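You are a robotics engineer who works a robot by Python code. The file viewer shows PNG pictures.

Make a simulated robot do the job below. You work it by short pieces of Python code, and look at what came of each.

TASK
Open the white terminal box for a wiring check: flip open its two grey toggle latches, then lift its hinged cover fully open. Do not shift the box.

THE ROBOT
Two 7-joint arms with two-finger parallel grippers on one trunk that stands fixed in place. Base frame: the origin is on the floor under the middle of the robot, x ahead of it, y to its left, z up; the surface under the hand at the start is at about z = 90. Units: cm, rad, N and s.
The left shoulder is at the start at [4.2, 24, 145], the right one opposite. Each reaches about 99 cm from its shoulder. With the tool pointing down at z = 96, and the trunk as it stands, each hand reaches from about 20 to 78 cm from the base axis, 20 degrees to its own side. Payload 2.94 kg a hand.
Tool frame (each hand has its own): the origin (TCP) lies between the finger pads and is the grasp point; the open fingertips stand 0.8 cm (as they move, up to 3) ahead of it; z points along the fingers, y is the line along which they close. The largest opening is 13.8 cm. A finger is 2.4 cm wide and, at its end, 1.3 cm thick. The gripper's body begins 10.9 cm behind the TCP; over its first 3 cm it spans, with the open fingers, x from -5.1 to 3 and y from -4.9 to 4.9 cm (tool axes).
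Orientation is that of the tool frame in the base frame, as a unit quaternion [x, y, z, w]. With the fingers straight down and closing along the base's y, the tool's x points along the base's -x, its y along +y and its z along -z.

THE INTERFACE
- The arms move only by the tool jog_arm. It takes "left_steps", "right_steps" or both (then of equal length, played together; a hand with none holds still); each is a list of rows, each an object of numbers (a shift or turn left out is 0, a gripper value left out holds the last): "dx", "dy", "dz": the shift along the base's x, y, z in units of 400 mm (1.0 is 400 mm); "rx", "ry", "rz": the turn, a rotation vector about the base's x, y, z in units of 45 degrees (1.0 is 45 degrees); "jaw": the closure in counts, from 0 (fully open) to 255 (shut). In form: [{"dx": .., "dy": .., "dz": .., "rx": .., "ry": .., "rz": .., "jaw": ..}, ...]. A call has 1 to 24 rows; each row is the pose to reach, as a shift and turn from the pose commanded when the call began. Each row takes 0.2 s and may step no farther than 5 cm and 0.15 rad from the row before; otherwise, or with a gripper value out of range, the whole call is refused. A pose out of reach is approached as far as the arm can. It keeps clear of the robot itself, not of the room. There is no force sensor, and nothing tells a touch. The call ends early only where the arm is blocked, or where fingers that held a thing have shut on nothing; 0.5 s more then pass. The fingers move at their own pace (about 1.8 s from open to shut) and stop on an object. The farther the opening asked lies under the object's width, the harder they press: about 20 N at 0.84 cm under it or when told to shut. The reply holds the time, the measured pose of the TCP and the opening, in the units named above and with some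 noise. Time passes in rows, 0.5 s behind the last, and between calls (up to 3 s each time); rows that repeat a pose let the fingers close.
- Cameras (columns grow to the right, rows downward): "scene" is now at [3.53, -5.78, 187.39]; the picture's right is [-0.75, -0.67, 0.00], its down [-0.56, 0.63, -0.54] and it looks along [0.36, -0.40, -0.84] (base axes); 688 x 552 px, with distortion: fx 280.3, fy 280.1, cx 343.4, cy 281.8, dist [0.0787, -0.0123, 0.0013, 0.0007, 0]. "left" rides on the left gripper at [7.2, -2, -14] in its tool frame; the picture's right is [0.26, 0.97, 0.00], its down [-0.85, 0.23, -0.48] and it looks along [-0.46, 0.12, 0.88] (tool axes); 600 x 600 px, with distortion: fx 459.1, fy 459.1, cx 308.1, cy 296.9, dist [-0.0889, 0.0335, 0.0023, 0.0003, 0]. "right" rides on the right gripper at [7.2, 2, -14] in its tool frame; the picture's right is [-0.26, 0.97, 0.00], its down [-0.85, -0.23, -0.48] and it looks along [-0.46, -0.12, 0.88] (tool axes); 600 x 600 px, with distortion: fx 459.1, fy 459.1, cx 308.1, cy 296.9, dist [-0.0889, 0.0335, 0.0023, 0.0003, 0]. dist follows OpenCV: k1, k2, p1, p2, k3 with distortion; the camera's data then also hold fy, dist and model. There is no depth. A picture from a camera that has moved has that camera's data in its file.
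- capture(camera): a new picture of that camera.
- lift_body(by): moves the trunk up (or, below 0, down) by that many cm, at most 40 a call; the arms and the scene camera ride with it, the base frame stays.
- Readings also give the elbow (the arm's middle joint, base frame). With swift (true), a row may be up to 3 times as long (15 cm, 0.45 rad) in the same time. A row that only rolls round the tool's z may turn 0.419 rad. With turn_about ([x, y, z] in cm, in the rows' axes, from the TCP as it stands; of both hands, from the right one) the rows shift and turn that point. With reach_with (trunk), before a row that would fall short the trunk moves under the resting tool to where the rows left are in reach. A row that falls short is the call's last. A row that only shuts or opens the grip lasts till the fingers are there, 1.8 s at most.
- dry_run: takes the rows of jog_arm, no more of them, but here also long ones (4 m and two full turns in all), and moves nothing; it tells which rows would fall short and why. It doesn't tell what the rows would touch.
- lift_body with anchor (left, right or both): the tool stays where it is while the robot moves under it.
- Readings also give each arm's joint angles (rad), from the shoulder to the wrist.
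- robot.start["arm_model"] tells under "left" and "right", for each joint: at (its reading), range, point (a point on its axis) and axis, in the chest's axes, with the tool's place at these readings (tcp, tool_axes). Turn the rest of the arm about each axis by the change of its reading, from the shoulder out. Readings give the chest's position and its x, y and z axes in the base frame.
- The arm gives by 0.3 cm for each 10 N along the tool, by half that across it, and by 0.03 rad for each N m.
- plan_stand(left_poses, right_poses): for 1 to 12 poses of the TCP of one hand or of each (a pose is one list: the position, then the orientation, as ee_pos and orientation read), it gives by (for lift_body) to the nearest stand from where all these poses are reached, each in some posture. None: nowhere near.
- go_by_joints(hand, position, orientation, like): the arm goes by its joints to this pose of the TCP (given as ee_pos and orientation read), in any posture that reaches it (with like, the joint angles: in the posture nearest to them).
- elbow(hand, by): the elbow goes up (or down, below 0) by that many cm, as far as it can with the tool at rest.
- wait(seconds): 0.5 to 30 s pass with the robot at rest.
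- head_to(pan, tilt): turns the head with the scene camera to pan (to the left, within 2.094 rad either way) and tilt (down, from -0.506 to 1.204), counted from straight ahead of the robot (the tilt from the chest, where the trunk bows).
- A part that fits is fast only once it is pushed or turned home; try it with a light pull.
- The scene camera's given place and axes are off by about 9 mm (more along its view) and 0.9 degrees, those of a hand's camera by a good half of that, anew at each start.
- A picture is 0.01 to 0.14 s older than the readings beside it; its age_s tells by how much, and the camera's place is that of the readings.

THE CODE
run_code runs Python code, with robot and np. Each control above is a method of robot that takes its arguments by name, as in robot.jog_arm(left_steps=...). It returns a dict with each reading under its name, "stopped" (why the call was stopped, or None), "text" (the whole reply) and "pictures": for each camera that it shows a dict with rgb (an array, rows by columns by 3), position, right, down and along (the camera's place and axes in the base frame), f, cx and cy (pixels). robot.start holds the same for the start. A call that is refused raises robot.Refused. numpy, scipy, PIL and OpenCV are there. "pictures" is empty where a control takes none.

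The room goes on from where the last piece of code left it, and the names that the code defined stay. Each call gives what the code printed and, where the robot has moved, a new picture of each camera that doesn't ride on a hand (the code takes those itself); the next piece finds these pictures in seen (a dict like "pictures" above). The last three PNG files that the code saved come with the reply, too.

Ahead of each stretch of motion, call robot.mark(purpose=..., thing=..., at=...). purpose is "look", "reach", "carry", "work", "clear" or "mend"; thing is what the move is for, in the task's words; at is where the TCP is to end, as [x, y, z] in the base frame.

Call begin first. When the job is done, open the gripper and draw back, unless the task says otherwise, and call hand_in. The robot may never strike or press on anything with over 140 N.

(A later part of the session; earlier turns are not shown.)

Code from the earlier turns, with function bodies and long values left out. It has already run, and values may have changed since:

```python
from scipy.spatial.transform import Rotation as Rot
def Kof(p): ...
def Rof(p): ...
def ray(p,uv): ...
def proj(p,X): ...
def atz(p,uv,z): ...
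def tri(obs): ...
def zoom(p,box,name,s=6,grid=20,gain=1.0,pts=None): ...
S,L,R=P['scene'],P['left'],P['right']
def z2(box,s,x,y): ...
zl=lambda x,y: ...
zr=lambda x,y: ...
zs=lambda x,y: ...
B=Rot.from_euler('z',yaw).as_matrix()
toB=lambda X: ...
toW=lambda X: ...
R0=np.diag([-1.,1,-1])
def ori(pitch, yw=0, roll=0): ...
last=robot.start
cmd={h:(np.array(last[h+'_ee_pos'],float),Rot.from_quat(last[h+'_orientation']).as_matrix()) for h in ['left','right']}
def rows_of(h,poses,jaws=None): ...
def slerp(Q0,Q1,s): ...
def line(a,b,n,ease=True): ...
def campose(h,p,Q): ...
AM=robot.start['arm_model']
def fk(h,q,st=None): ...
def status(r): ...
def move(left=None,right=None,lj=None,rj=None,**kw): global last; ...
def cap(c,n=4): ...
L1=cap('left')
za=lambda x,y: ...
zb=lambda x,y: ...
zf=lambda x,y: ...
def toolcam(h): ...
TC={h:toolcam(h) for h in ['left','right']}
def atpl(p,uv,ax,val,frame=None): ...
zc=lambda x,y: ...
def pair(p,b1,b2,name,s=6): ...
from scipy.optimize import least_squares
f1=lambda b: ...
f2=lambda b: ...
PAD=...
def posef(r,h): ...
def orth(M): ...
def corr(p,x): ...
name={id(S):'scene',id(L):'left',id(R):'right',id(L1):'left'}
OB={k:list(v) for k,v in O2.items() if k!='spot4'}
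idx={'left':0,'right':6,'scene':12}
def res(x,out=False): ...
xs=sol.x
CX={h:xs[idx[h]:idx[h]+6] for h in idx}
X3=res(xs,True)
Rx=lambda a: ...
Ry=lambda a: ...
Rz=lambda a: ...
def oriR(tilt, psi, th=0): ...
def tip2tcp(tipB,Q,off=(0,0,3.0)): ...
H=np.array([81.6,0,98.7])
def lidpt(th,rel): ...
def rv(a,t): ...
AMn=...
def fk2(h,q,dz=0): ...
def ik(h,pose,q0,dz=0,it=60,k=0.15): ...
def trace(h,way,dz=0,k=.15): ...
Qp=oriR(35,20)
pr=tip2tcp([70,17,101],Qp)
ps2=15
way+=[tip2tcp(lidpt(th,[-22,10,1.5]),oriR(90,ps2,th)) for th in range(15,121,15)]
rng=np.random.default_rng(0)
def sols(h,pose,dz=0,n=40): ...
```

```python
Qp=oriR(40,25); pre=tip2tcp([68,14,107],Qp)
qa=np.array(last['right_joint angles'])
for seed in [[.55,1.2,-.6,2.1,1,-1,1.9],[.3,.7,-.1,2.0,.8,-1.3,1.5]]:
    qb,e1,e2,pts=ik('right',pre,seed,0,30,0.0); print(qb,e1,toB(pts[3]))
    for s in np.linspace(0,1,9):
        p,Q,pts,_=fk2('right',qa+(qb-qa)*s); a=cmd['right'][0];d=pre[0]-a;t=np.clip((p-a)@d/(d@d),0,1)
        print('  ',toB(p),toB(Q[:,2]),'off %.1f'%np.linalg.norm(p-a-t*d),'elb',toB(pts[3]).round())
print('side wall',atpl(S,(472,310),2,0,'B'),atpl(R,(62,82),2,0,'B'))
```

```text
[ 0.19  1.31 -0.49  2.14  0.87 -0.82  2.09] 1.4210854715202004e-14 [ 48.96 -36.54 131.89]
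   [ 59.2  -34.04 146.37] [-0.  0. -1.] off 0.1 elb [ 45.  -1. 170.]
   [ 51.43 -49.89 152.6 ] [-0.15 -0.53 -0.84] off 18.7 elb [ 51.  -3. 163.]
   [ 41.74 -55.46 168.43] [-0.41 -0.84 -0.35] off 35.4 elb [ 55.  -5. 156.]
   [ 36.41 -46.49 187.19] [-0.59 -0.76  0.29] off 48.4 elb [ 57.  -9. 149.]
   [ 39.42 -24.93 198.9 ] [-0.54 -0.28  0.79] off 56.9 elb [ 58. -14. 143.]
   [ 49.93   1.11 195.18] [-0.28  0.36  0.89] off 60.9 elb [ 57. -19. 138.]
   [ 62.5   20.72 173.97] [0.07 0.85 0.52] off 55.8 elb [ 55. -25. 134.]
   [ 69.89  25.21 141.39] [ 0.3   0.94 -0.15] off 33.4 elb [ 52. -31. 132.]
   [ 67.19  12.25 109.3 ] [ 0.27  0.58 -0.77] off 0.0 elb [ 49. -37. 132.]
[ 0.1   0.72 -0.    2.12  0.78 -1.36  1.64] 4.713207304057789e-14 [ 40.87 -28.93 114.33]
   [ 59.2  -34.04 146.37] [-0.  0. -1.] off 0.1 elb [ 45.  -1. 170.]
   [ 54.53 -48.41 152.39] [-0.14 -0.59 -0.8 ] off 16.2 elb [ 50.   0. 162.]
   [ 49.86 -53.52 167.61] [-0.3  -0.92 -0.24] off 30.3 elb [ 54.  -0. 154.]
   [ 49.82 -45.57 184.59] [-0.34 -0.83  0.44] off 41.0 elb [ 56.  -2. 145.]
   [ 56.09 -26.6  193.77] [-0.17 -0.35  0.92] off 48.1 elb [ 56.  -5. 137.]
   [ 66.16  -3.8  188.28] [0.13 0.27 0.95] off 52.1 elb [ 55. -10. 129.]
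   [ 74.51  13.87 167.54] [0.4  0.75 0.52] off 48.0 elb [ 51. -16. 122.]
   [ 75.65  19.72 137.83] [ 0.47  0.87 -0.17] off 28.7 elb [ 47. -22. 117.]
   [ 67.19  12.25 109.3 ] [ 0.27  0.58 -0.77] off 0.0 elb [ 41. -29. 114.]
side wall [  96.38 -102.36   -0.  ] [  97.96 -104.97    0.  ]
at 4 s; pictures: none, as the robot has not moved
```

```python
for flip in [0,180]:
    pre2=tip2tcp([68,14,107],Qp@Rz(flip))
    for qb,pts0 in sols('right',pre2,0,70):
        offs=[];ang=[]
        for s in np.linspace(0,1,11):
            p,Q,pts,_=fk2('right',qa+(qb-qa)*s); a=cmd['right'][0];d=pre[0]-a;t=np.clip((p-a)@d/(d@d),0,1)
            offs.append(np.linalg.norm(p-a-t*d));ang.append(np.degrees(np.arccos(-Q[2,2])))
        print(flip,qb,'elb',toB(pts0[3]).round(),'off %.0f tilt %.0f'%(max(offs),max(ang)))
```

```text
code16:8: RuntimeWarning: invalid value encountered in arccos
  offs.append(np.linalg.norm(p-a-t*d));ang.append(np.degrees(np.arccos(-Q[2,2])))
0 [ 0.23  1.3  -0.36  1.8  -1.87  0.81 -1.54] elb [ 50. -36. 132.] off 56 tilt nan
0 [ 0.13  1.18 -0.34  2.14  0.87 -0.95  1.98] elb [ 47. -36. 127.] off 58 tilt nan
0 [ 1.63 -0.14  2.11  1.87 -0.75 -1.57 -0.32] elb [ 36.  20. 141.] off 30 tilt nan
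0 [ 0.91  1.58 -1.32  1.82 -1.73  0.4  -1.35] elb [ 53. -32. 146.] off 69 tilt nan
0 [ 1.73 -0.08  2.5   2.13  2.46  1.5   2.39] elb [ 37.  20. 144.] off 13 tilt nan
180 [ 0.16  1.24 -0.41  2.14  0.87 -0.89 -1.11] elb [ 48. -36. 130.] off 59 tilt nan
180 [ 1.64 -0.16  2.39  2.12  2.51  1.59 -0.66] elb [ 35.  20. 140.] off 14 tilt nan
180 [ 1.01  1.6  -1.63  2.12  0.5  -0.39 -0.44] elb [ 53. -33. 147.] off 75 tilt nan
180 [ 0.62  1.53 -0.95  1.81 -1.76  0.52  1.74] elb [ 52. -34. 142.] off 64 tilt nan
180 [ 1.66  1.51 -2.45  1.93 -0.4  -0.15  0.61] elb [ 54. -27. 153.] off 81 tilt nan
180 [ 1.79  0.02  2.35  1.84 -0.89 -1.4   2.65] elb [ 39.  18. 148.] off 28 tilt nan
180 [ 0.16  1.17 -0.19  1.8  -1.94  0.94  1.54] elb [ 48. -35. 128.] off 53 tilt nan
at 4 s; pictures: none, as the robot has not moved
```

```python
def oriC(tilt,psi,th):
    # tool z from tilt/psi; closing line as near the cover's normal as can be; camera on the wall side
    t,s,a=np.radians([tilt,psi,th])
    z=np.array([np.sin(t)*np.sin(s),np.sin(t)*np.cos(s),-np.cos(t)]); n=np.array([np.sin(a),0,np.cos(a)])
    y=-(n-z*(n@z)); y/=np.linalg.norm(y)
    return B@np.array([np.cross(y,z),y,z]).T
for tilt in [45,55,62,70]:
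  for psi in [10,25,40,55]:
    Qp=oriC(30,psi,0)
    way=[tip2tcp([68,12,110],Qp),tip2tcp([70,17,101],Qp),tip2tcp([64,8,106],oriC((30+tilt)/2,psi,0)),tip2tcp([55,6,100],oriC(tilt,psi,0)),tip2tcp([57,11,100],oriC(tilt,psi,0))]
    way+=[tip2tcp(lidpt(th,[-21,11,1.5]),oriC(tilt+(52-tilt)*min(1,th/45),psi+(15-psi)*min(1,th/90),th)) for th in range(15,121,15)]
    print(tilt,psi,robot.dry_run(right_steps=rows_of('right',way))['text'][:170])
```

```text
45 10 right hand would fall short: row 5, 6 (row 5: the arm would meet the other arm; short by 3.8 cm and 0.0 rad; another posture of the arm reaches the last pose; with reach_
45 25 right hand would fall short: row 4, 5, 6 (row 4: the arm would meet the other arm; short by 5.7 cm and 0.07 rad; another posture of the arm reaches the last pose; with re
45 40 right hand would fall short: row 4, 5, 6 (row 4: the arm would meet the other arm; short by 8.6 cm and 0.122 rad; another posture of the arm reaches the last pose; with r
45 55 right hand would fall short: row 4, 5, 6, 7 (row 4: joint 2, 3, 5 at its end (1 is at the shoulder); short by 10.5 cm and 0.122 rad; another posture of the arm reaches th
55 10 right hand would fall short: row 4, 5 (row 4: joint 3, 6 at its end (1 is at the shoulder); short by 4.0 cm and 0.087 rad; another posture of the arm reaches the last pos
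55 25 right hand would fall short: row 4, 5, 6 (row 4: the arm would meet the other arm; short by 7.3 cm and 0.157 rad; another posture of the arm reaches the last pose; with r
55 40 right hand would fall short: row 4, 5, 6, 7 (row 4: the arm would meet the other arm; short by 11.6 cm and 0.227 rad; another posture of the arm reaches the last pose; wi
55 55 right hand would fall short: row 3, 4, 5, 6, 7 (row 3: joint 2, 3, 5 at its end (1 is at the shoulder); short by 2.7 cm and 0.052 rad; another posture of the arm reaches 
62 10 right hand would fall short: row 4, 5, 6 (row 4: joint 3, 6 at its end (1 is at the shoulder); short by 6.5 cm and 0.192 rad; another posture of the arm reaches the last 
62 25 right hand would fall short: row 4, 5, 6 (row 4: the arm would meet the other arm; short by 8.1 cm and 0.227 rad; another posture of the arm reaches the last pose; with r
62 40 right hand would fall short: row 3, 4, 5, 6, 7 (row 3: the arm would meet the other arm; short by 2.0 cm and 0.052 rad; another posture of the arm reaches the last pose; 
62 55 right hand would fall short: row 3, 4, 5, 6, 7 (row 3: joint 2, 3, 5 at its end (1 is at the shoulder); short by 4.7 cm and 0.122 rad; another posture of the arm reaches 
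70 10 right hand would fall short: row 4, 5, 6, 7 (row 4: joint 3, 6 at its end (1 is at the shoulder); short by 8.8 cm and 0.332 rad; another posture of the arm reaches the la
70 25 right hand would fall short: row 4, 5, 6, 7 (row 4: joint 3, 5, 6 at its end (1 is at the shoulder); short by 8.7 cm and 0.314 rad; another posture of the arm reaches the
70 40 right hand would fall short: row 3, 4, 5, 6, 7 (row 3: the arm would meet the other arm; short by 4.1 cm and 0.105 rad; another posture of the arm reaches the last pose; 
70 55 right hand would fall short: row 3, 4, 5, 6, 7, 8 (row 3: joint 2, 3, 5 at its end (1 is at the shoulder); short by 6.2 cm and 0.192 rad; another posture of the arm reach
at 4 s; pictures: scene
```

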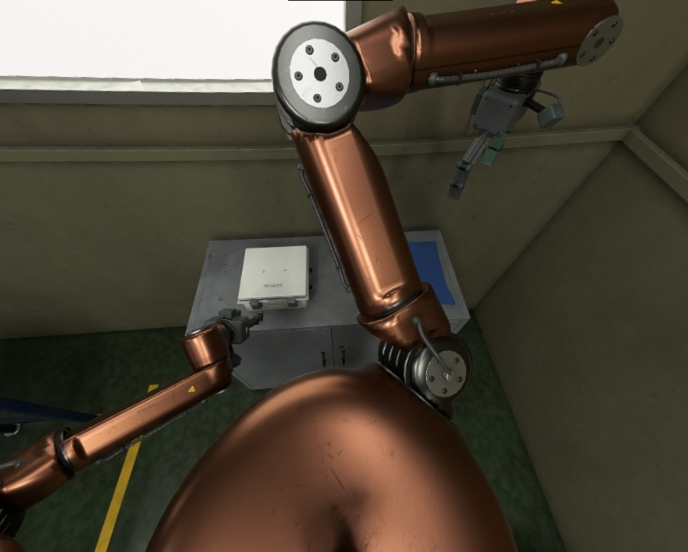

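```python
def trace2(h,q,way,dz=0,k=.15):
    prev=way[0]
    for w in way:
        for ps in line(prev,w,4,False): q,e1,e2,pts=ik(h,ps,q,dz,20,k)
        prev=w; print('  ',toB(w[0]).round(),q,'err %.1f %.2f'%(e1,e2),'elb',toB(pts[3]).round(),'wr',toB(pts[5]).round())
for flip,seed in [(180,[0.23,1.3,-0.36,1.8,-1.87,0.81,-1.54]),(0,[0.16,1.17,-0.19,1.8,-1.94,0.94,1.54]),(0,[0.16,1.24,-0.41,2.14,0.87,-0.89,-1.11]),(180,[0.13,1.18,-0.34,2.14,0.87,-0.95,1.98])]:
    F=Rz(flip);psi=15;tilt=85
    Qp=oriC(30,psi,0)@F
    way=[tip2tcp([68,12,110],Qp),tip2tcp([70,17,101],Qp),tip2tcp([64,8,106],oriC((30+tilt)/2,psi,0)@F),tip2tcp([57,10,100],oriC(tilt,psi,0)@F)]
    way+=[tip2tcp(lidpt(th,[-21,11,1.5]),oriC(tilt+(65-tilt)*min(1,th/75),psi,th)@F) for th in range(20,121,20)]
    print('cam robot side' if flip else 'cam wall side');trace2('right',np.array(seed),way,0,.05)
```

```text
cam robot side
   [ 68.  11. 113.] [ 0.4   1.39 -0.46  1.7  -1.61  1.   -1.82] err 0.0 0.00 elb [ 52. -34. 137.] wr [ 64.  -2. 135.]
   [ 70.  16. 104.] [ 0.52  1.19 -0.65  1.49 -1.71  0.91 -1.87] err 0.0 0.00 elb [ 53. -29. 131.] wr [ 66.   3. 126.]
   [ 63.   6. 108.] [-0.31  1.2  -0.11  1.82 -1.23  0.41 -2.51] err 0.0 0.00 elb [ 40. -44. 128.] wr [ 58. -15. 121.]
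   [ 56.   7. 100.] [-0.23 -0.02  0.59  1.59 -1.48  1.19 -2.97] err 0.0 0.32 elb [ 15. -21. 105.] wr [ 50. -18. 103.]
   [ 62.   8. 108.] [-0.17  0.2   0.52  1.72 -1.56  1.08 -2.6 ] err 0.0 0.00 elb [ 22. -26. 106.] wr [ 55. -16. 112.]
   [ 66.   8. 114.] [-0.11  0.45  0.47  1.76 -1.6   1.04 -1.97] err 0.0 0.00 elb [ 30. -30. 109.] wr [ 59. -16. 121.]
   [ 72.   8. 119.] [ 0.01  0.69  0.43  1.65 -1.59  1.06 -1.48] err 0.0 0.00 elb [ 39. -32. 114.] wr [ 65. -15. 128.]
   [ 79.   8. 121.] [ 0.16  0.86  0.33  1.42 -1.53  1.09 -1.19] err 0.0 0.00 elb [ 45. -31. 119.] wr [ 73. -14. 132.]
   [ 86.   8. 120.] [ 0.34  0.91  0.23  1.1  -1.42  1.1  -1.06] err 0.0 0.00 elb [ 49. -28. 123.] wr [ 80. -14. 131.]
   [ 93.   8. 117.] [ 0.57  0.91  0.11  0.65 -1.34  1.14 -0.99] err 0.0 0.00 elb [ 53. -22. 126.] wr [ 87. -14. 128.]
cam wall side
   [ 68.  11. 113.] [ 0.34  1.31 -0.33  1.7  -1.68  1.1   1.32] err 0.0 0.00 elb [ 51. -34. 134.] wr [ 64.  -2. 135.]
   [ 70.  16. 104.] [ 0.46  1.14 -0.53  1.49 -1.78  0.98  1.26] err 0.0 0.00 elb [ 52. -28. 129.] wr [ 66.   3. 126.]
   [ 63.   6. 108.] [-0.31  1.18 -0.09  1.82 -1.27  0.43  0.65] err 0.0 0.00 elb [ 40. -44. 128.] wr [ 58. -15. 121.]
   [ 56.   7. 100.] [-0.39  0.37  0.1   1.62 -0.95  0.74 -0.34] err 0.0 0.00 elb [ 20. -34. 109.] wr [ 50. -18. 102.]
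   [ 62.   8. 108.] [-0.33  0.7   0.02  1.75 -0.94  0.52  0.3 ] err 0.0 0.00 elb [ 29. -40. 114.] wr [ 55. -16. 112.]
   [ 66.   8. 114.] [-0.28  1.03 -0.05  1.81 -0.84  0.38  0.84] err 0.0 0.00 elb [ 38. -43. 123.] wr [ 59. -16. 121.]
   [ 72.   8. 119.] [-0.15  1.31 -0.16  1.72 -0.66  0.38  1.22] err 0.0 0.00 elb [ 44. -42. 132.] wr [ 65. -15. 128.]
   [ 79.   8. 121.] [ 0.12  1.44 -0.4   1.52 -0.51  0.48  1.5 ] err 0.0 0.00 elb [ 48. -39. 136.] wr [ 73. -14. 132.]
   [ 86.   8. 120.] [ 0.4   1.38 -0.64  1.22 -0.4   0.64  1.71] err 0.0 0.00 elb [ 52. -34. 136.] wr [ 80. -14. 131.]
   [ 93.   8. 117.] [ 0.65  1.23 -0.87  0.8  -0.29  0.83  1.92] err 0.0 0.00 elb [ 54. -27. 133.] wr [ 87. -14. 128.]
cam wall side
   [ 68.  11. 113.] [ 0.35  1.41 -0.48  2.09  1.29 -1.   -1.38] err 0.0 0.00 elb [ 51. -35. 137.] wr [ 64.  -2. 135.]
   [ 70.  16. 104.] [ 0.45  1.17 -0.65  1.87  1.12 -0.97 -1.43] err 0.0 0.00 elb [ 52. -30. 130.] wr [ 66.   3. 126.]
   [ 63.   6. 108.] [-0.32  1.37 -0.28  2.16  0.86 -0.2  -1.34] err 0.0 0.00 elb [ 42. -45. 134.] wr [ 58. -15. 121.]
   [ 56.   7. 100.] [-0.35  0.98 -0.51  1.91  0.63  0.4  -1.56] err 0.0 0.00 elb [ 34. -44. 121.] wr [ 50. -18. 103.]
   [ 62.   8. 108.] [-0.33  1.15 -0.35  2.06  0.84  0.18 -1.21] err 0.0 0.00 elb [ 38. -45. 126.] wr [ 55. -16. 112.]
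   [ 66.   8. 114.] [-0.3   1.34 -0.23  2.13  1.06  0.04 -0.86] err 0.0 0.00 elb [ 42. -45. 133.] wr [ 59. -16. 121.]
   [ 72.   8. 119.] [ 0.04  1.69 -0.58  2.04  1.19  0.18 -0.37] err 0.0 0.00 elb [ 47. -41. 145.] wr [ 65. -15. 128.]
   [ 79.   8. 121.] [ 0.66  1.71 -1.24  1.76  0.59  0.33  0.62] err 0.0 0.00 elb [ 50. -37. 147.] wr [ 73. -14. 132.]
   [ 86.   8. 120.] [ 0.87  1.57 -1.46  1.41  0.4   0.52  1.17] err 0.0 0.00 elb [ 53. -33. 145.] wr [ 80. -14. 131.]
   [ 93.   8. 117.] [ 0.95  1.36 -1.58  0.96  0.38  0.75  1.59] err 0.0 0.00 elb [ 56. -27. 140.] wr [ 87. -14. 128.]
cam robot side
   [ 68.  11. 113.] [ 0.31  1.34 -0.39  2.09  1.26 -1.07  1.74] err 0.0 0.00 elb [ 51. -35. 134.] wr [ 64.  -2. 135.]
   [ 70.  16. 104.] [ 0.4   1.12 -0.56  1.87  1.09 -1.03  1.68] err 0.0 0.00 elb [ 51. -29. 127.] wr [ 66.   3. 126.]
   [ 63.   6. 108.] [-0.34  1.27 -0.16  2.17  1.04 -0.33  1.58] err 0.0 0.00 elb [ 40. -45. 131.] wr [ 58. -15. 121.]
   [ 56.   7. 100.] [-0.29  1.1  -0.63  1.95  0.94  0.47  1.35] err 0.0 0.00 elb [ 37. -44. 124.] wr [ 50. -18. 103.]
   [ 62.   8. 108.] [-0.27  1.28 -0.44  2.1   1.26  0.25  1.6 ] err 0.0 0.00 elb [ 41. -44. 130.] wr [ 55. -16. 112.]
   [ 66.   8. 114.] [-0.29  1.4  -0.2   2.15  1.6   0.03  1.81] err 0.0 0.00 elb [ 43. -44. 135.] wr [ 59. -16. 121.]
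   [ 72.   8. 119.] [-0.18  1.46 -0.08  2.04  1.85 -0.22  2.05] err 0.0 0.00 elb [ 45. -43. 138.] wr [ 65. -15. 128.]
   [ 79.   8. 121.] [ 0.07  1.44 -0.14  1.81  1.98 -0.46  2.26] err 0.0 0.00 elb [ 48. -40. 137.] wr [ 73. -14. 132.]
   [ 86.   8. 120.] [ 0.31  1.31 -0.21  1.49  2.04 -0.68  2.4 ] err 0.0 0.00 elb [ 51. -35. 134.] wr [ 80. -14. 131.]
   [ 93.   8. 117.] [ 0.55  1.15 -0.25  1.08  2.04 -0.88  2.52] err 0.0 0.00 elb [ 54. -27. 131.] wr [ 87. -14. 128.]
at 4 s; pictures: none, as the robot has not moved
```

```python
Qp=oriC(20,15,0); pre=tip2tcp([69,13,113],Qp)
qb,e1,e2,pts=ik('right',pre,[0.34,1.31,-0.33,1.7,-1.68,1.1,1.32],0,30,0.0); print(qb,e1,toB(pts[3]))
robot.mark(purpose='reach',thing='white terminal box (to steady it)',at=list(map(float,tip2tcp([70,17,101.1],Qp)[0])))
try:
    r=robot.go_by_joints(hand='right',position=list(map(float,pre[0])),orientation=list(map(float,Rot.from_matrix(Qp).as_quat())),like=list(map(float,qb)))
    last=r; cmd['right']=pre; status(r); print(r['text'])
    R1=corr(cap('right'),CX['right']); zoom(R1,(0,0,600,600),'r.png',2,50,1.2,pts=np.array(list(X3.values())))
except robot.Refused as e: print('refused',e)
```

```text
[ 0.61  1.27 -0.45  1.59 -1.71  1.37  1.37] 3.256115871121665e-14 [ 54.17 -28.63 135.3 ]
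left B [ 48.05  24.87 108.01] err [ 0.05 -0.13  0.01] rot err [ 0.01 -0.1  -0.24] w 5.67 q [1.269, 0.496, -1.604, 1.958, 0.524, -0.946, 1.208]
right B [ 68.83  12.09 115.78] err [ 0.1   0.08 -0.04] rot err [ 0.18 -0.04 -0.09] w 13.8 q [0.609, 1.271, -0.454, 1.595, -1.702, 1.36, 1.37]
stopped None t 10.7 chest [0.2, -0.05, 142.1]
t: 10.7
left_ee_pos: [51.71, -15.94, 108.01]
left_orientation: [0.395, 0.852, -0.144, 0.311]
left_grip_width: 5.67
left_joint angles: [1.269, 0.496, -1.604, 1.958, 0.524, -0.946, 1.208]
left_elbow: [39.71, 31.7, 134.01]
right_ee_pos: [57.57, -39.62, 115.78]
right_orientation: [0.854, -0.489, 0.087, -0.152]
right_grip_width: 13.8
right_joint angles: [0.609, 1.271, -0.454, 1.595, -1.702, 1.36, 1.37]
right_elbow: [18.39, -58.53, 135.45]
trunk travel left (down, up): [-59.3, 14.2]
chest position: [0.2, -0.05, 142.1]
chest axes: [[1.0, 0.0, -0.0051], [0.0, 1.0, 0.0004], [0.0051, -0.0004, 1.0]]
head pan, tilt: [-0.843, 0.997]
at 11 s; pictures: scene, r.png
```

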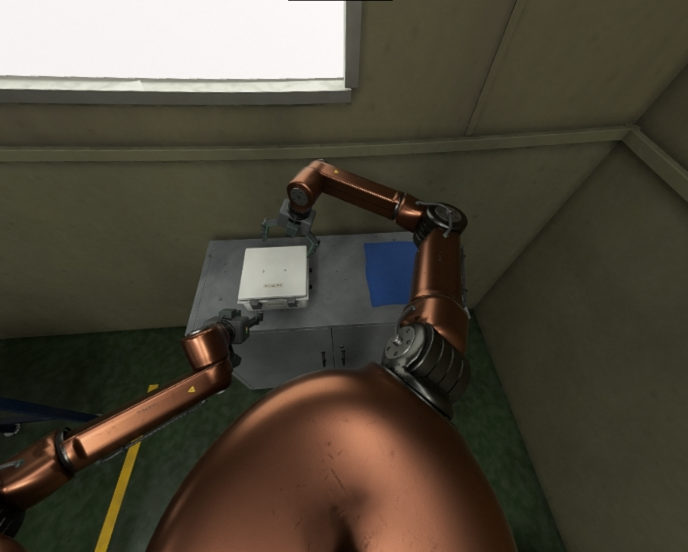

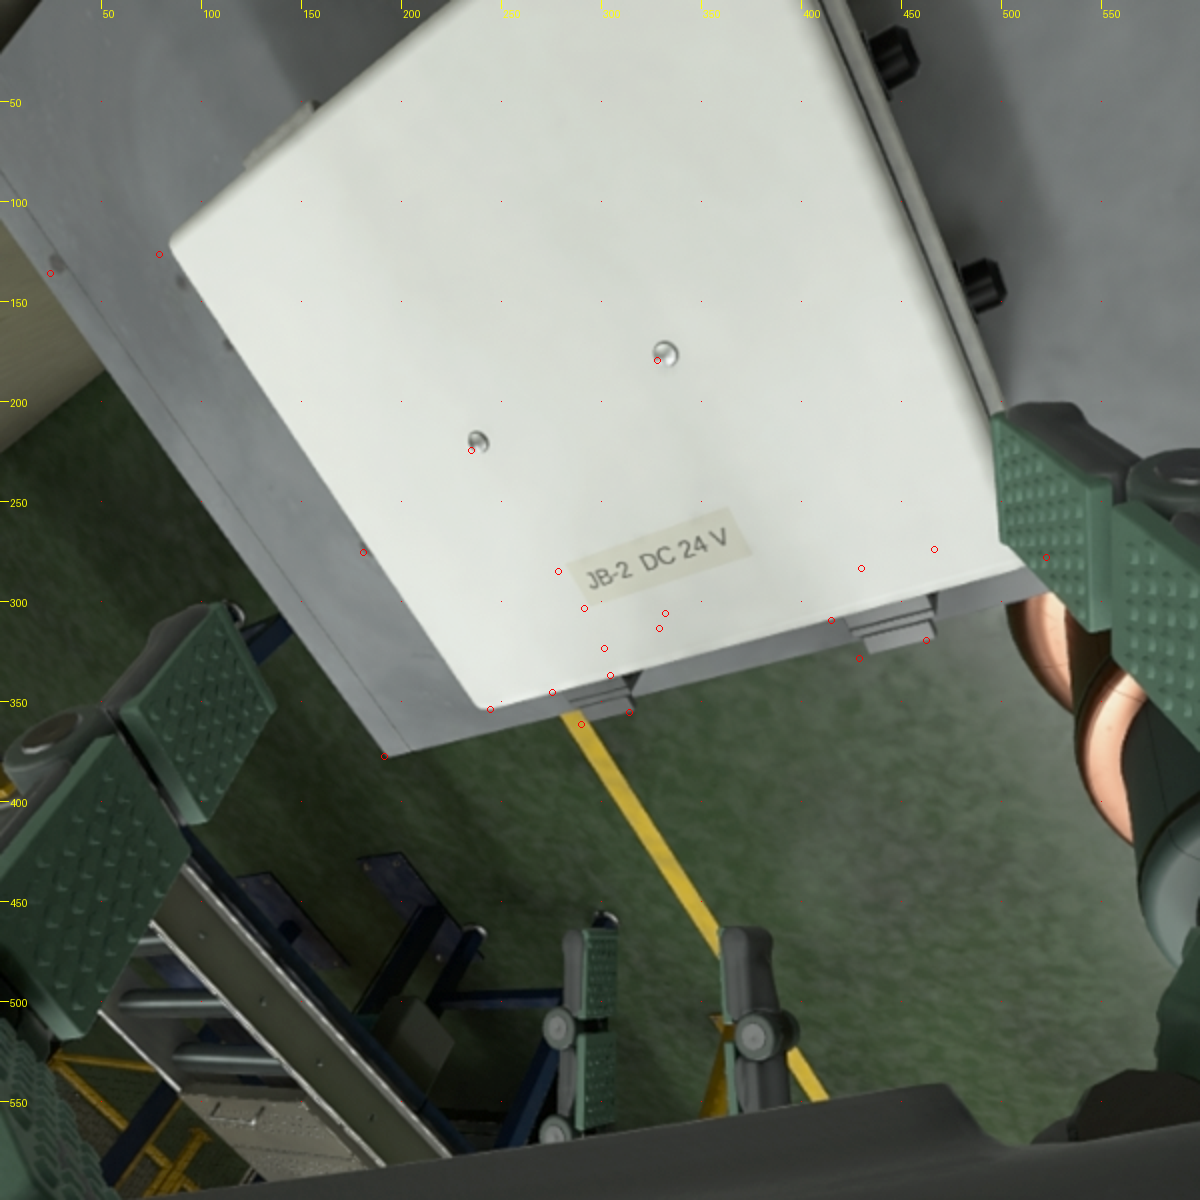

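```python
R1r=cap('right')
zoom(R1r,(270,240,490,380),'r.png',6,20,1.0)
zoom(R1r,(260,440,410,560),'r2.png',7,20,1.6)
zoom(R1r,(10,20,200,190),'r3.png',6,20,1.0)
```

```text
at 11 s; pictures: r.png, r2.png, r3.png
```

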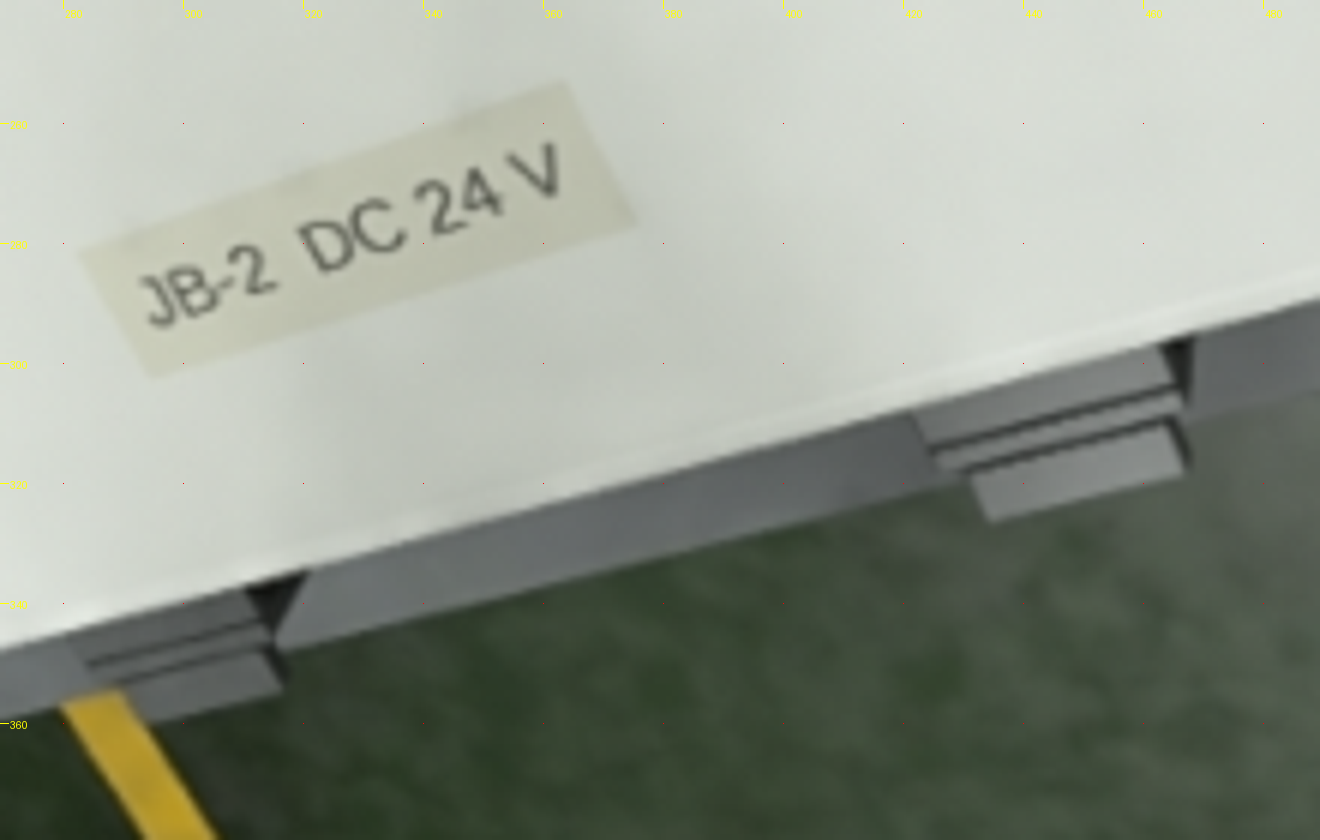

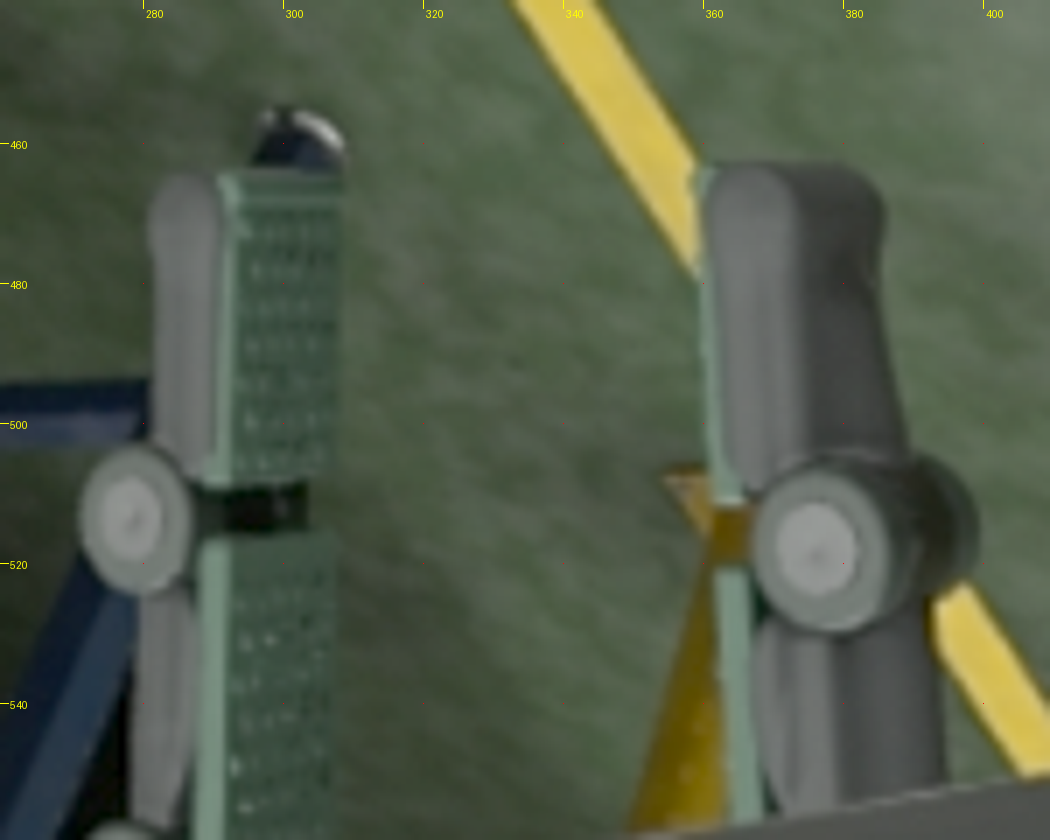

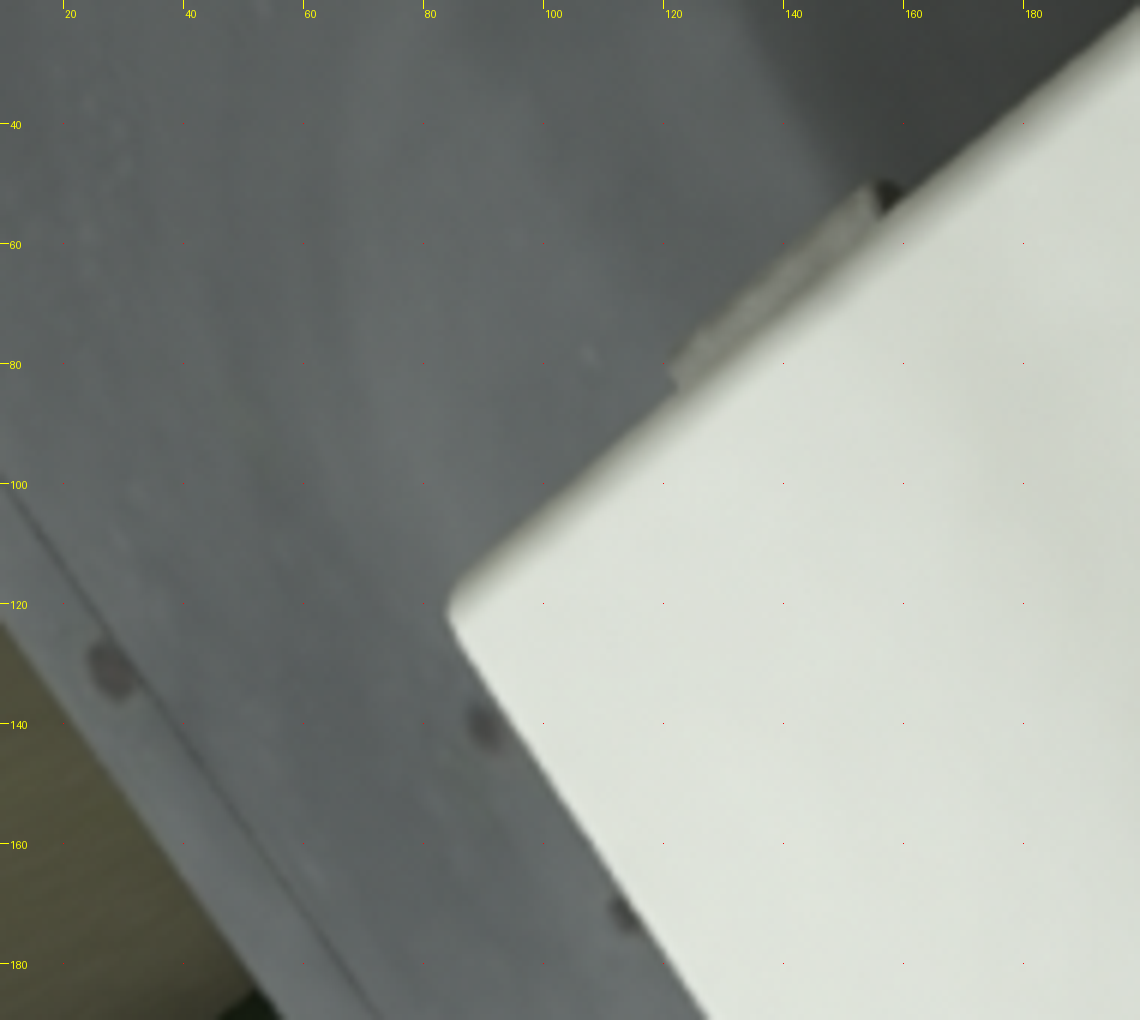

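```python
a=lambda x,y:z2((270,240),6,x,y); b=lambda x,y:z2((260,440),7,x,y); c_=lambda x,y:z2((10,20),6,x,y)
name[id(R1r)]='right'
for k,uv in {'labTL':a(76,250),'labBL':a(153,379),'tabR_l':a(990,523),'tabR_r':a(1186,474),'tabL_r':a(283,692),'spot3':c_(110,670),'dotL':zf(478,441),'dotR':zf(665,353),'tabFL':zf(388,757)}.items(): OB[k].append((R1r,uv))
OB['labTR']=[(L,zl(338,565)),(R1r,a(566,79))];OB['labBR']=[(L,zl(398,519)),(R1r,a(640,223))]
OB.pop('lidBL');OB.pop('tabFL')
views=[L,L1,R,R1r]
LF=[((-1,1,0),b(237,172)),((1,1,0),b(346,168)),((-1,-1,0),b(694,168)),((-1,-1,1),b(712,502)),((-1,1,1),b(228,487))]
LP1=(toW([48.05,24.88,108.03]),cmd['left'][1])
def cview(p,x):
    c=corr(p,x[idx[name[id(p)]]:idx[name[id(p)]]+6])
    for i,v in enumerate(views):
        if v is p: c=corr(c,x[23+6*i:29+6*i])
    return c
def res(x,out=False):
    r=[];X={}
    for h,(sp,sr) in {'left':(.35,.006),'right':(.35,.006),'scene':(.7,.011)}.items():
        r+=list(x[idx[h]:idx[h]+3]/sp)+list(x[idx[h]+3:idx[h]+6]/sr)
    for i in range(len(views)): r+=list(x[23+6*i:26+6*i]/.05)+list(x[26+6*i:29+6*i]/.002)
    hx,ln,e,z0,z1=x[18:23]; r+=[(hx-1.2)/.05,(z0-.8)/.1,e/.1]
    tc={h:corr(TC[h],x[idx[h]:idx[h]+6]) for h in TC}
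    for h,w,sy,sx,bs,uv in PAD:
        r+=list((proj(tc[h],[sx*hx,sy*(w/2+e),(z0 if w>13 else z1)-bs*ln])[0]-uv)/.7)
    cv={id(p):cview(p,x) for p in views+[S]}
    for (sx,sy,bs),uv in LF:
        r+=list((proj(cv[id(R1r)],LP1[0]+LP1[1]@[sx*hx,sy*(5.67/2+e),z1-bs*ln])[0]-uv)/1.2)
    for k,o in OB.items():
        oo=[(cv[id(p)],uv) for p,uv in o]
        X0,_=tri(oo); A=np.zeros((3,3));bb=np.zeros(3)
        for c,uv in oo:
            o_,d=ray(c,uv);M=(np.eye(3)-np.outer(d,d))*(c['f']/np.linalg.norm(X0-o_))**2;A+=M;bb+=M@o_
        X[k]=np.linalg.solve(A,bb)
        for c,uv in oo: r+=list((proj(c,X[k])[0]-uv)/.6)
    return X if out else np.array(r)
sol=least_squares(res,np.r_[xs[:23],np.zeros(6*len(views))],loss='soft_l1',x_scale='jac',max_nfev=25); xs=sol.x
for h in idx: print(h,xs[idx[h]:idx[h]+3],np.degrees(xs[idx[h]+3:idx[h]+6]))
print(xs[18:23],np.sqrt(np.mean(sol.fun**2)),np.abs(sol.fun).max())
CX={h:xs[idx[h]:idx[h]+6] for h in idx}
X3=res(xs,True)
for k in X3: print(k,toB(X3[k]))
R1=cview(R1r,xs);L1c=cview(L1,xs);Lc=cview(L,xs)
print('hinge outer',atpl(R1,c_(770,275),2,98.7,'B'),atpl(R1,c_(886,200),2,98.7,'B'),'lid back',atpl(R1,c_(1000,118),2,100.5,'B'))
print('lip right',atpl(R1,zf(925,200),2,98.7,'B'),atpl(R1,zf(1000,395),2,98.7,'B'),atpl(R1,zf(848,10),2,98.7,'B'))
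print('lip bottom',atpl(L1c,za(600,588),0,57.85,'B'),atpl(L1c,zb(350,493),0,57.8,'B'),'lip front',atpl(Lc,z2((130,120),14,300,215),2,98.8,'B'),atpl(Lc,z2((50,5),14,450,440),2,98.8,'B'))
print('lug',atpl(L1c,zb(982,325),0,57.7,'B'),atpl(L1c,zb(965,368),0,57.7,'B'))
```

```text
left [ 0.39  0.19 -0.07] [ 0.21 -0.17  0.11]
right [0.06 0.08 0.18] [ 0.37  0.46 -0.15]
scene [ 0.06 -0.06  0.36] [0.18 0.46 0.25]
[1.18 3.41 0.13 0.83 3.02] 0.881327816260716 5.177177032034552
dotL [ 69.75  23.43 100.83]
flangeFL_top [58.1  32.01 98.84]
flangeFR_top [57.88  7.1  98.92]
spot [65.43 42.12 89.66]
spot2 [55.91 26.55 89.76]
spot3 [87.76 50.08 89.49]
tabBL [96.31 51.62 89.57]
latL_bot_l [57.36 27.61 94.4 ]
latL_bot_r [57.39 24.46 94.38]
latR_bot_r [57.19 11.41 94.46]
latR_bot_l [57.26 14.52 94.4 ]
tabL_l [56.51 27.33 99.52]
tabL_r [56.45 24.77 99.57]
tabR_l [56.31 14.3  99.59]
tabR_r [56.29 11.8  99.59]
hookL_l [58.45 27.65 99.56]
hookL_r [58.5  24.5  99.59]
hookR_l [58.24 14.64 99.68]
labTL [ 64.2   22.93 100.87]
labBL [ 62.19  22.98 100.81]
dotR [ 69.66  15.4  100.86]
labTR [ 64.12  15.92 100.94]
labBR [ 62.15  15.95 100.91]
hinge outer [82.49 25.36 98.7 ] [82.28 23.4  98.7 ] lid back [ 81.64  20.44 100.5 ]
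lip right [70.11  6.85 98.7 ] [63.7   6.96 98.7 ] [75.66  6.79 98.7 ]
lip bottom [57.85 29.91 98.38] [57.8   9.18 98.3 ] lip front [57.75 23.45 98.8 ] [57.66 10.05 98.8 ]
lug [57.7  14.97 94.69] [57.7  14.97 95.3 ]
at 11 s; pictures: none, as the robot has not moved
```

```python
YW=-0.55
LAT={'L':dict(u=57.35,v=26.07,z=99.6),'R':dict(u=57.22,v=13.03,z=99.62)}
GOFF=np.array([-0.4,0,2.63])     # pinch spot on the pads, tool frame
def latch_pose(k,phi,back=0.0):
    l=LAT[k]; piv=np.array([l['u']+.2,l['v'],94.9]); g0=np.array([l['u']+.25,l['v'],l['z']-.25])
    Q=ori(40+.35*phi,YW)
    return tip2tcp(piv+Rz(YW)@Ry(-phi)@(g0-piv),Q,GOFF+[0,0,back])
press=tip2tcp([70.5,19,100.7],Qp); near=tip2tcp([70.5,19,102.2],Qp)
def bez(p0,p1,p2,s): return (1-s)**2*p0+2*s*(1-s)*p1+s*s*p2
rr=[(bez(pre[0],press[0]+[0,0,7],press[0],s),Qp) for s in [.08,.2,.33,.46,.58,.69,.78,.85,.91,.955,.98,1]]
ll=line(cmd['left'],latch_pose('L',0,1.5),12)
print(robot.dry_run(left_steps=rows_of('left',ll+[latch_pose('L',p) for p in [0,30,60,90]]+[latch_pose('R',p) for p in [0,45,90]]),right_steps=rows_of('right',rr+[press]*7))['text'])
robot.mark(purpose='reach',thing='left grey toggle latch (right hand steadies the box)',at=list(map(float,latch_pose('L',0)[0])))
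r=move(left=ll,right=rr,lj=[165]*12,rj=[255]*12)
L2r=cap('left');R2r=cap('right');L2=corr(L2r,CX['left']);R2=corr(R2r,CX['right'])
pts=np.array(list(X3.values()))
zoom(L2,(180,90,440,350),'l.png',5,20,1.4,pts=pts);zoom(R2,(0,0,600,600),'r.png',2,50,1.2,pts=pts)
```

```text
every row is in reach
left B [ 54.68  25.91 102.24] err [ 0.04 -0.18 -0.02] rot err [-0.15  0.01 -0.33] w 4.89 q [1.225, 0.325, -1.618, 1.632, 0.518, -0.852, 1.194]
right B [ 70.21  18.03 103.59] err [-0.03  0.02  0.07] rot err [ 0.16 -0.05 -0.03] w 0.0 q [0.646, 1.033, -0.59, 1.363, -1.866, 1.22, 1.304]
stopped None t 13.4 chest [0.16, -0.04, 142.11]
at 13 s; pictures: scene, l.png, r.png
```

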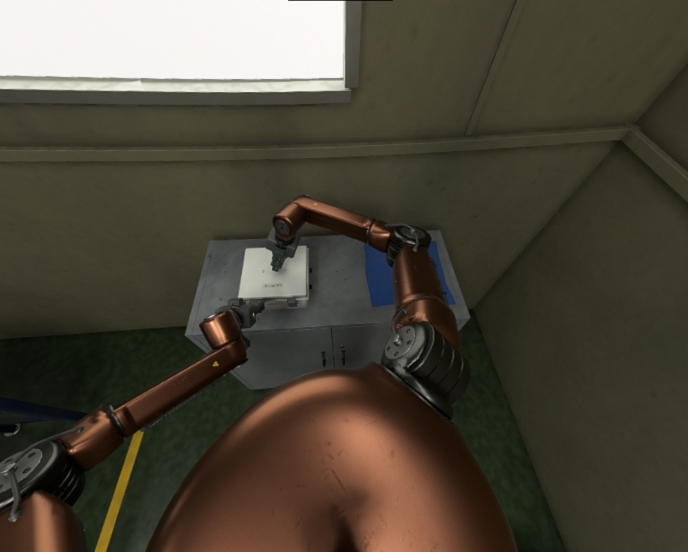

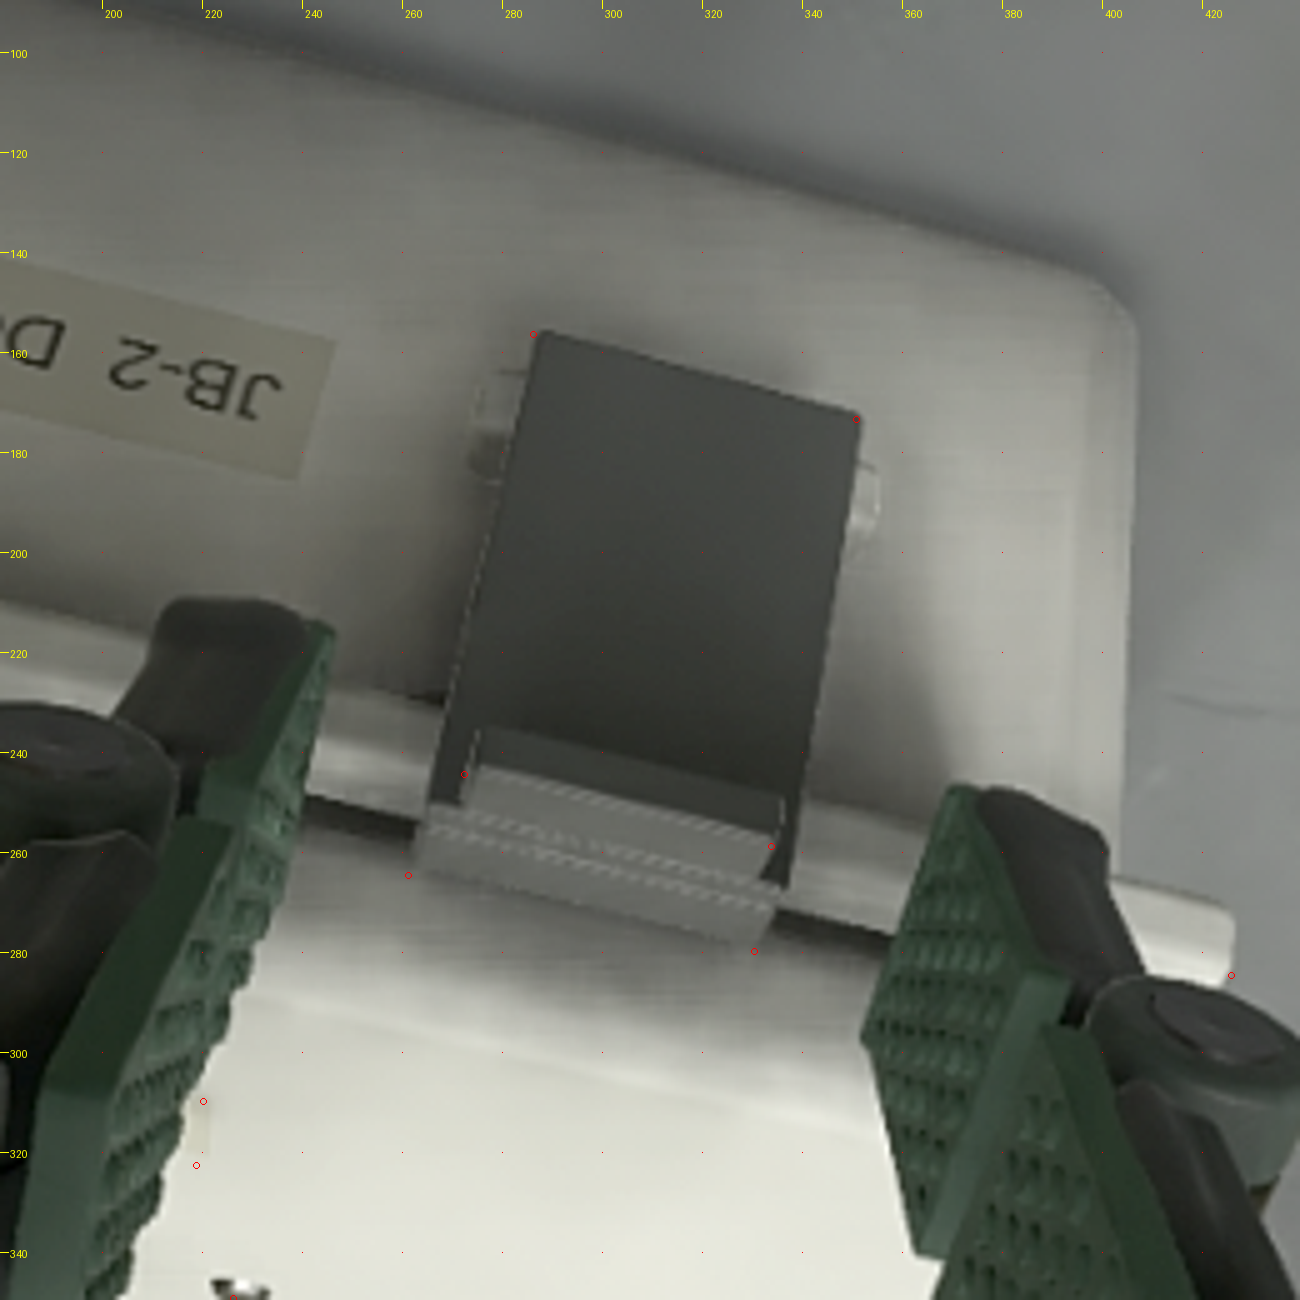

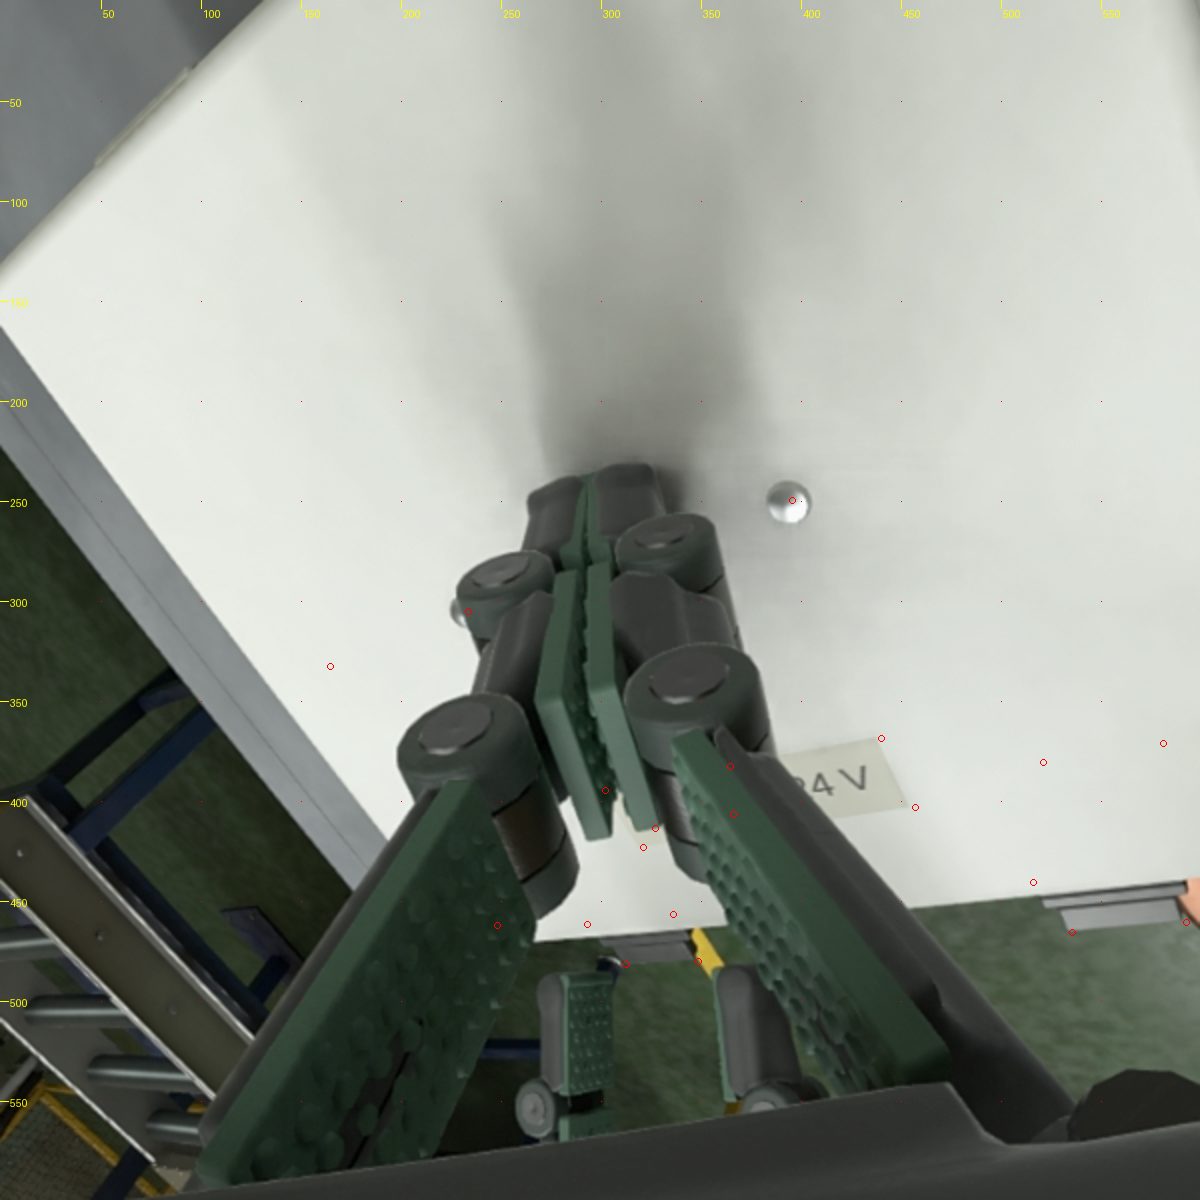

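```python
LAT['L']['v']+=0.2; LAT['R']['v']+=0.2
press=tip2tcp([70.5,19,100.25],Qp)
g=latch_pose('L',0)
r=move(left=line(cmd['left'],g,3)+[g,g],right=line(cmd['right'],press,3)+[press]*2,lj=[165,165,175,213,213])
L3r=cap('left');R3r=cap('right');L3=corr(L3r,CX['left']);R3=corr(R3r,CX['right'])
zoom(L3,(180,90,440,350),'l.png',5,20,1.4,pts=pts);zoom(R3,(180,200,600,570),'r.png',3,50,1.4,pts=pts)
```

```text
left B [ 55.59  26.07 101.15] err [-0.01 -0.22  0.04] rot err [-0.25 -0.03 -0.36] w 3.21 q [1.215, 0.295, -1.621, 1.571, 0.522, -0.82, 1.176]
right B [ 70.22  18.11 103.63] err [-0.01  0.1   0.56] rot err [ 0.25  0.11 -0.16] w 0.0 q [0.644, 1.031, -0.592, 1.36, -1.866, 1.216, 1.3]
stopped None t 15.5 chest [0.16, 0.09, 142.07]
at 15 s; pictures: scene, l.png, r.png
```

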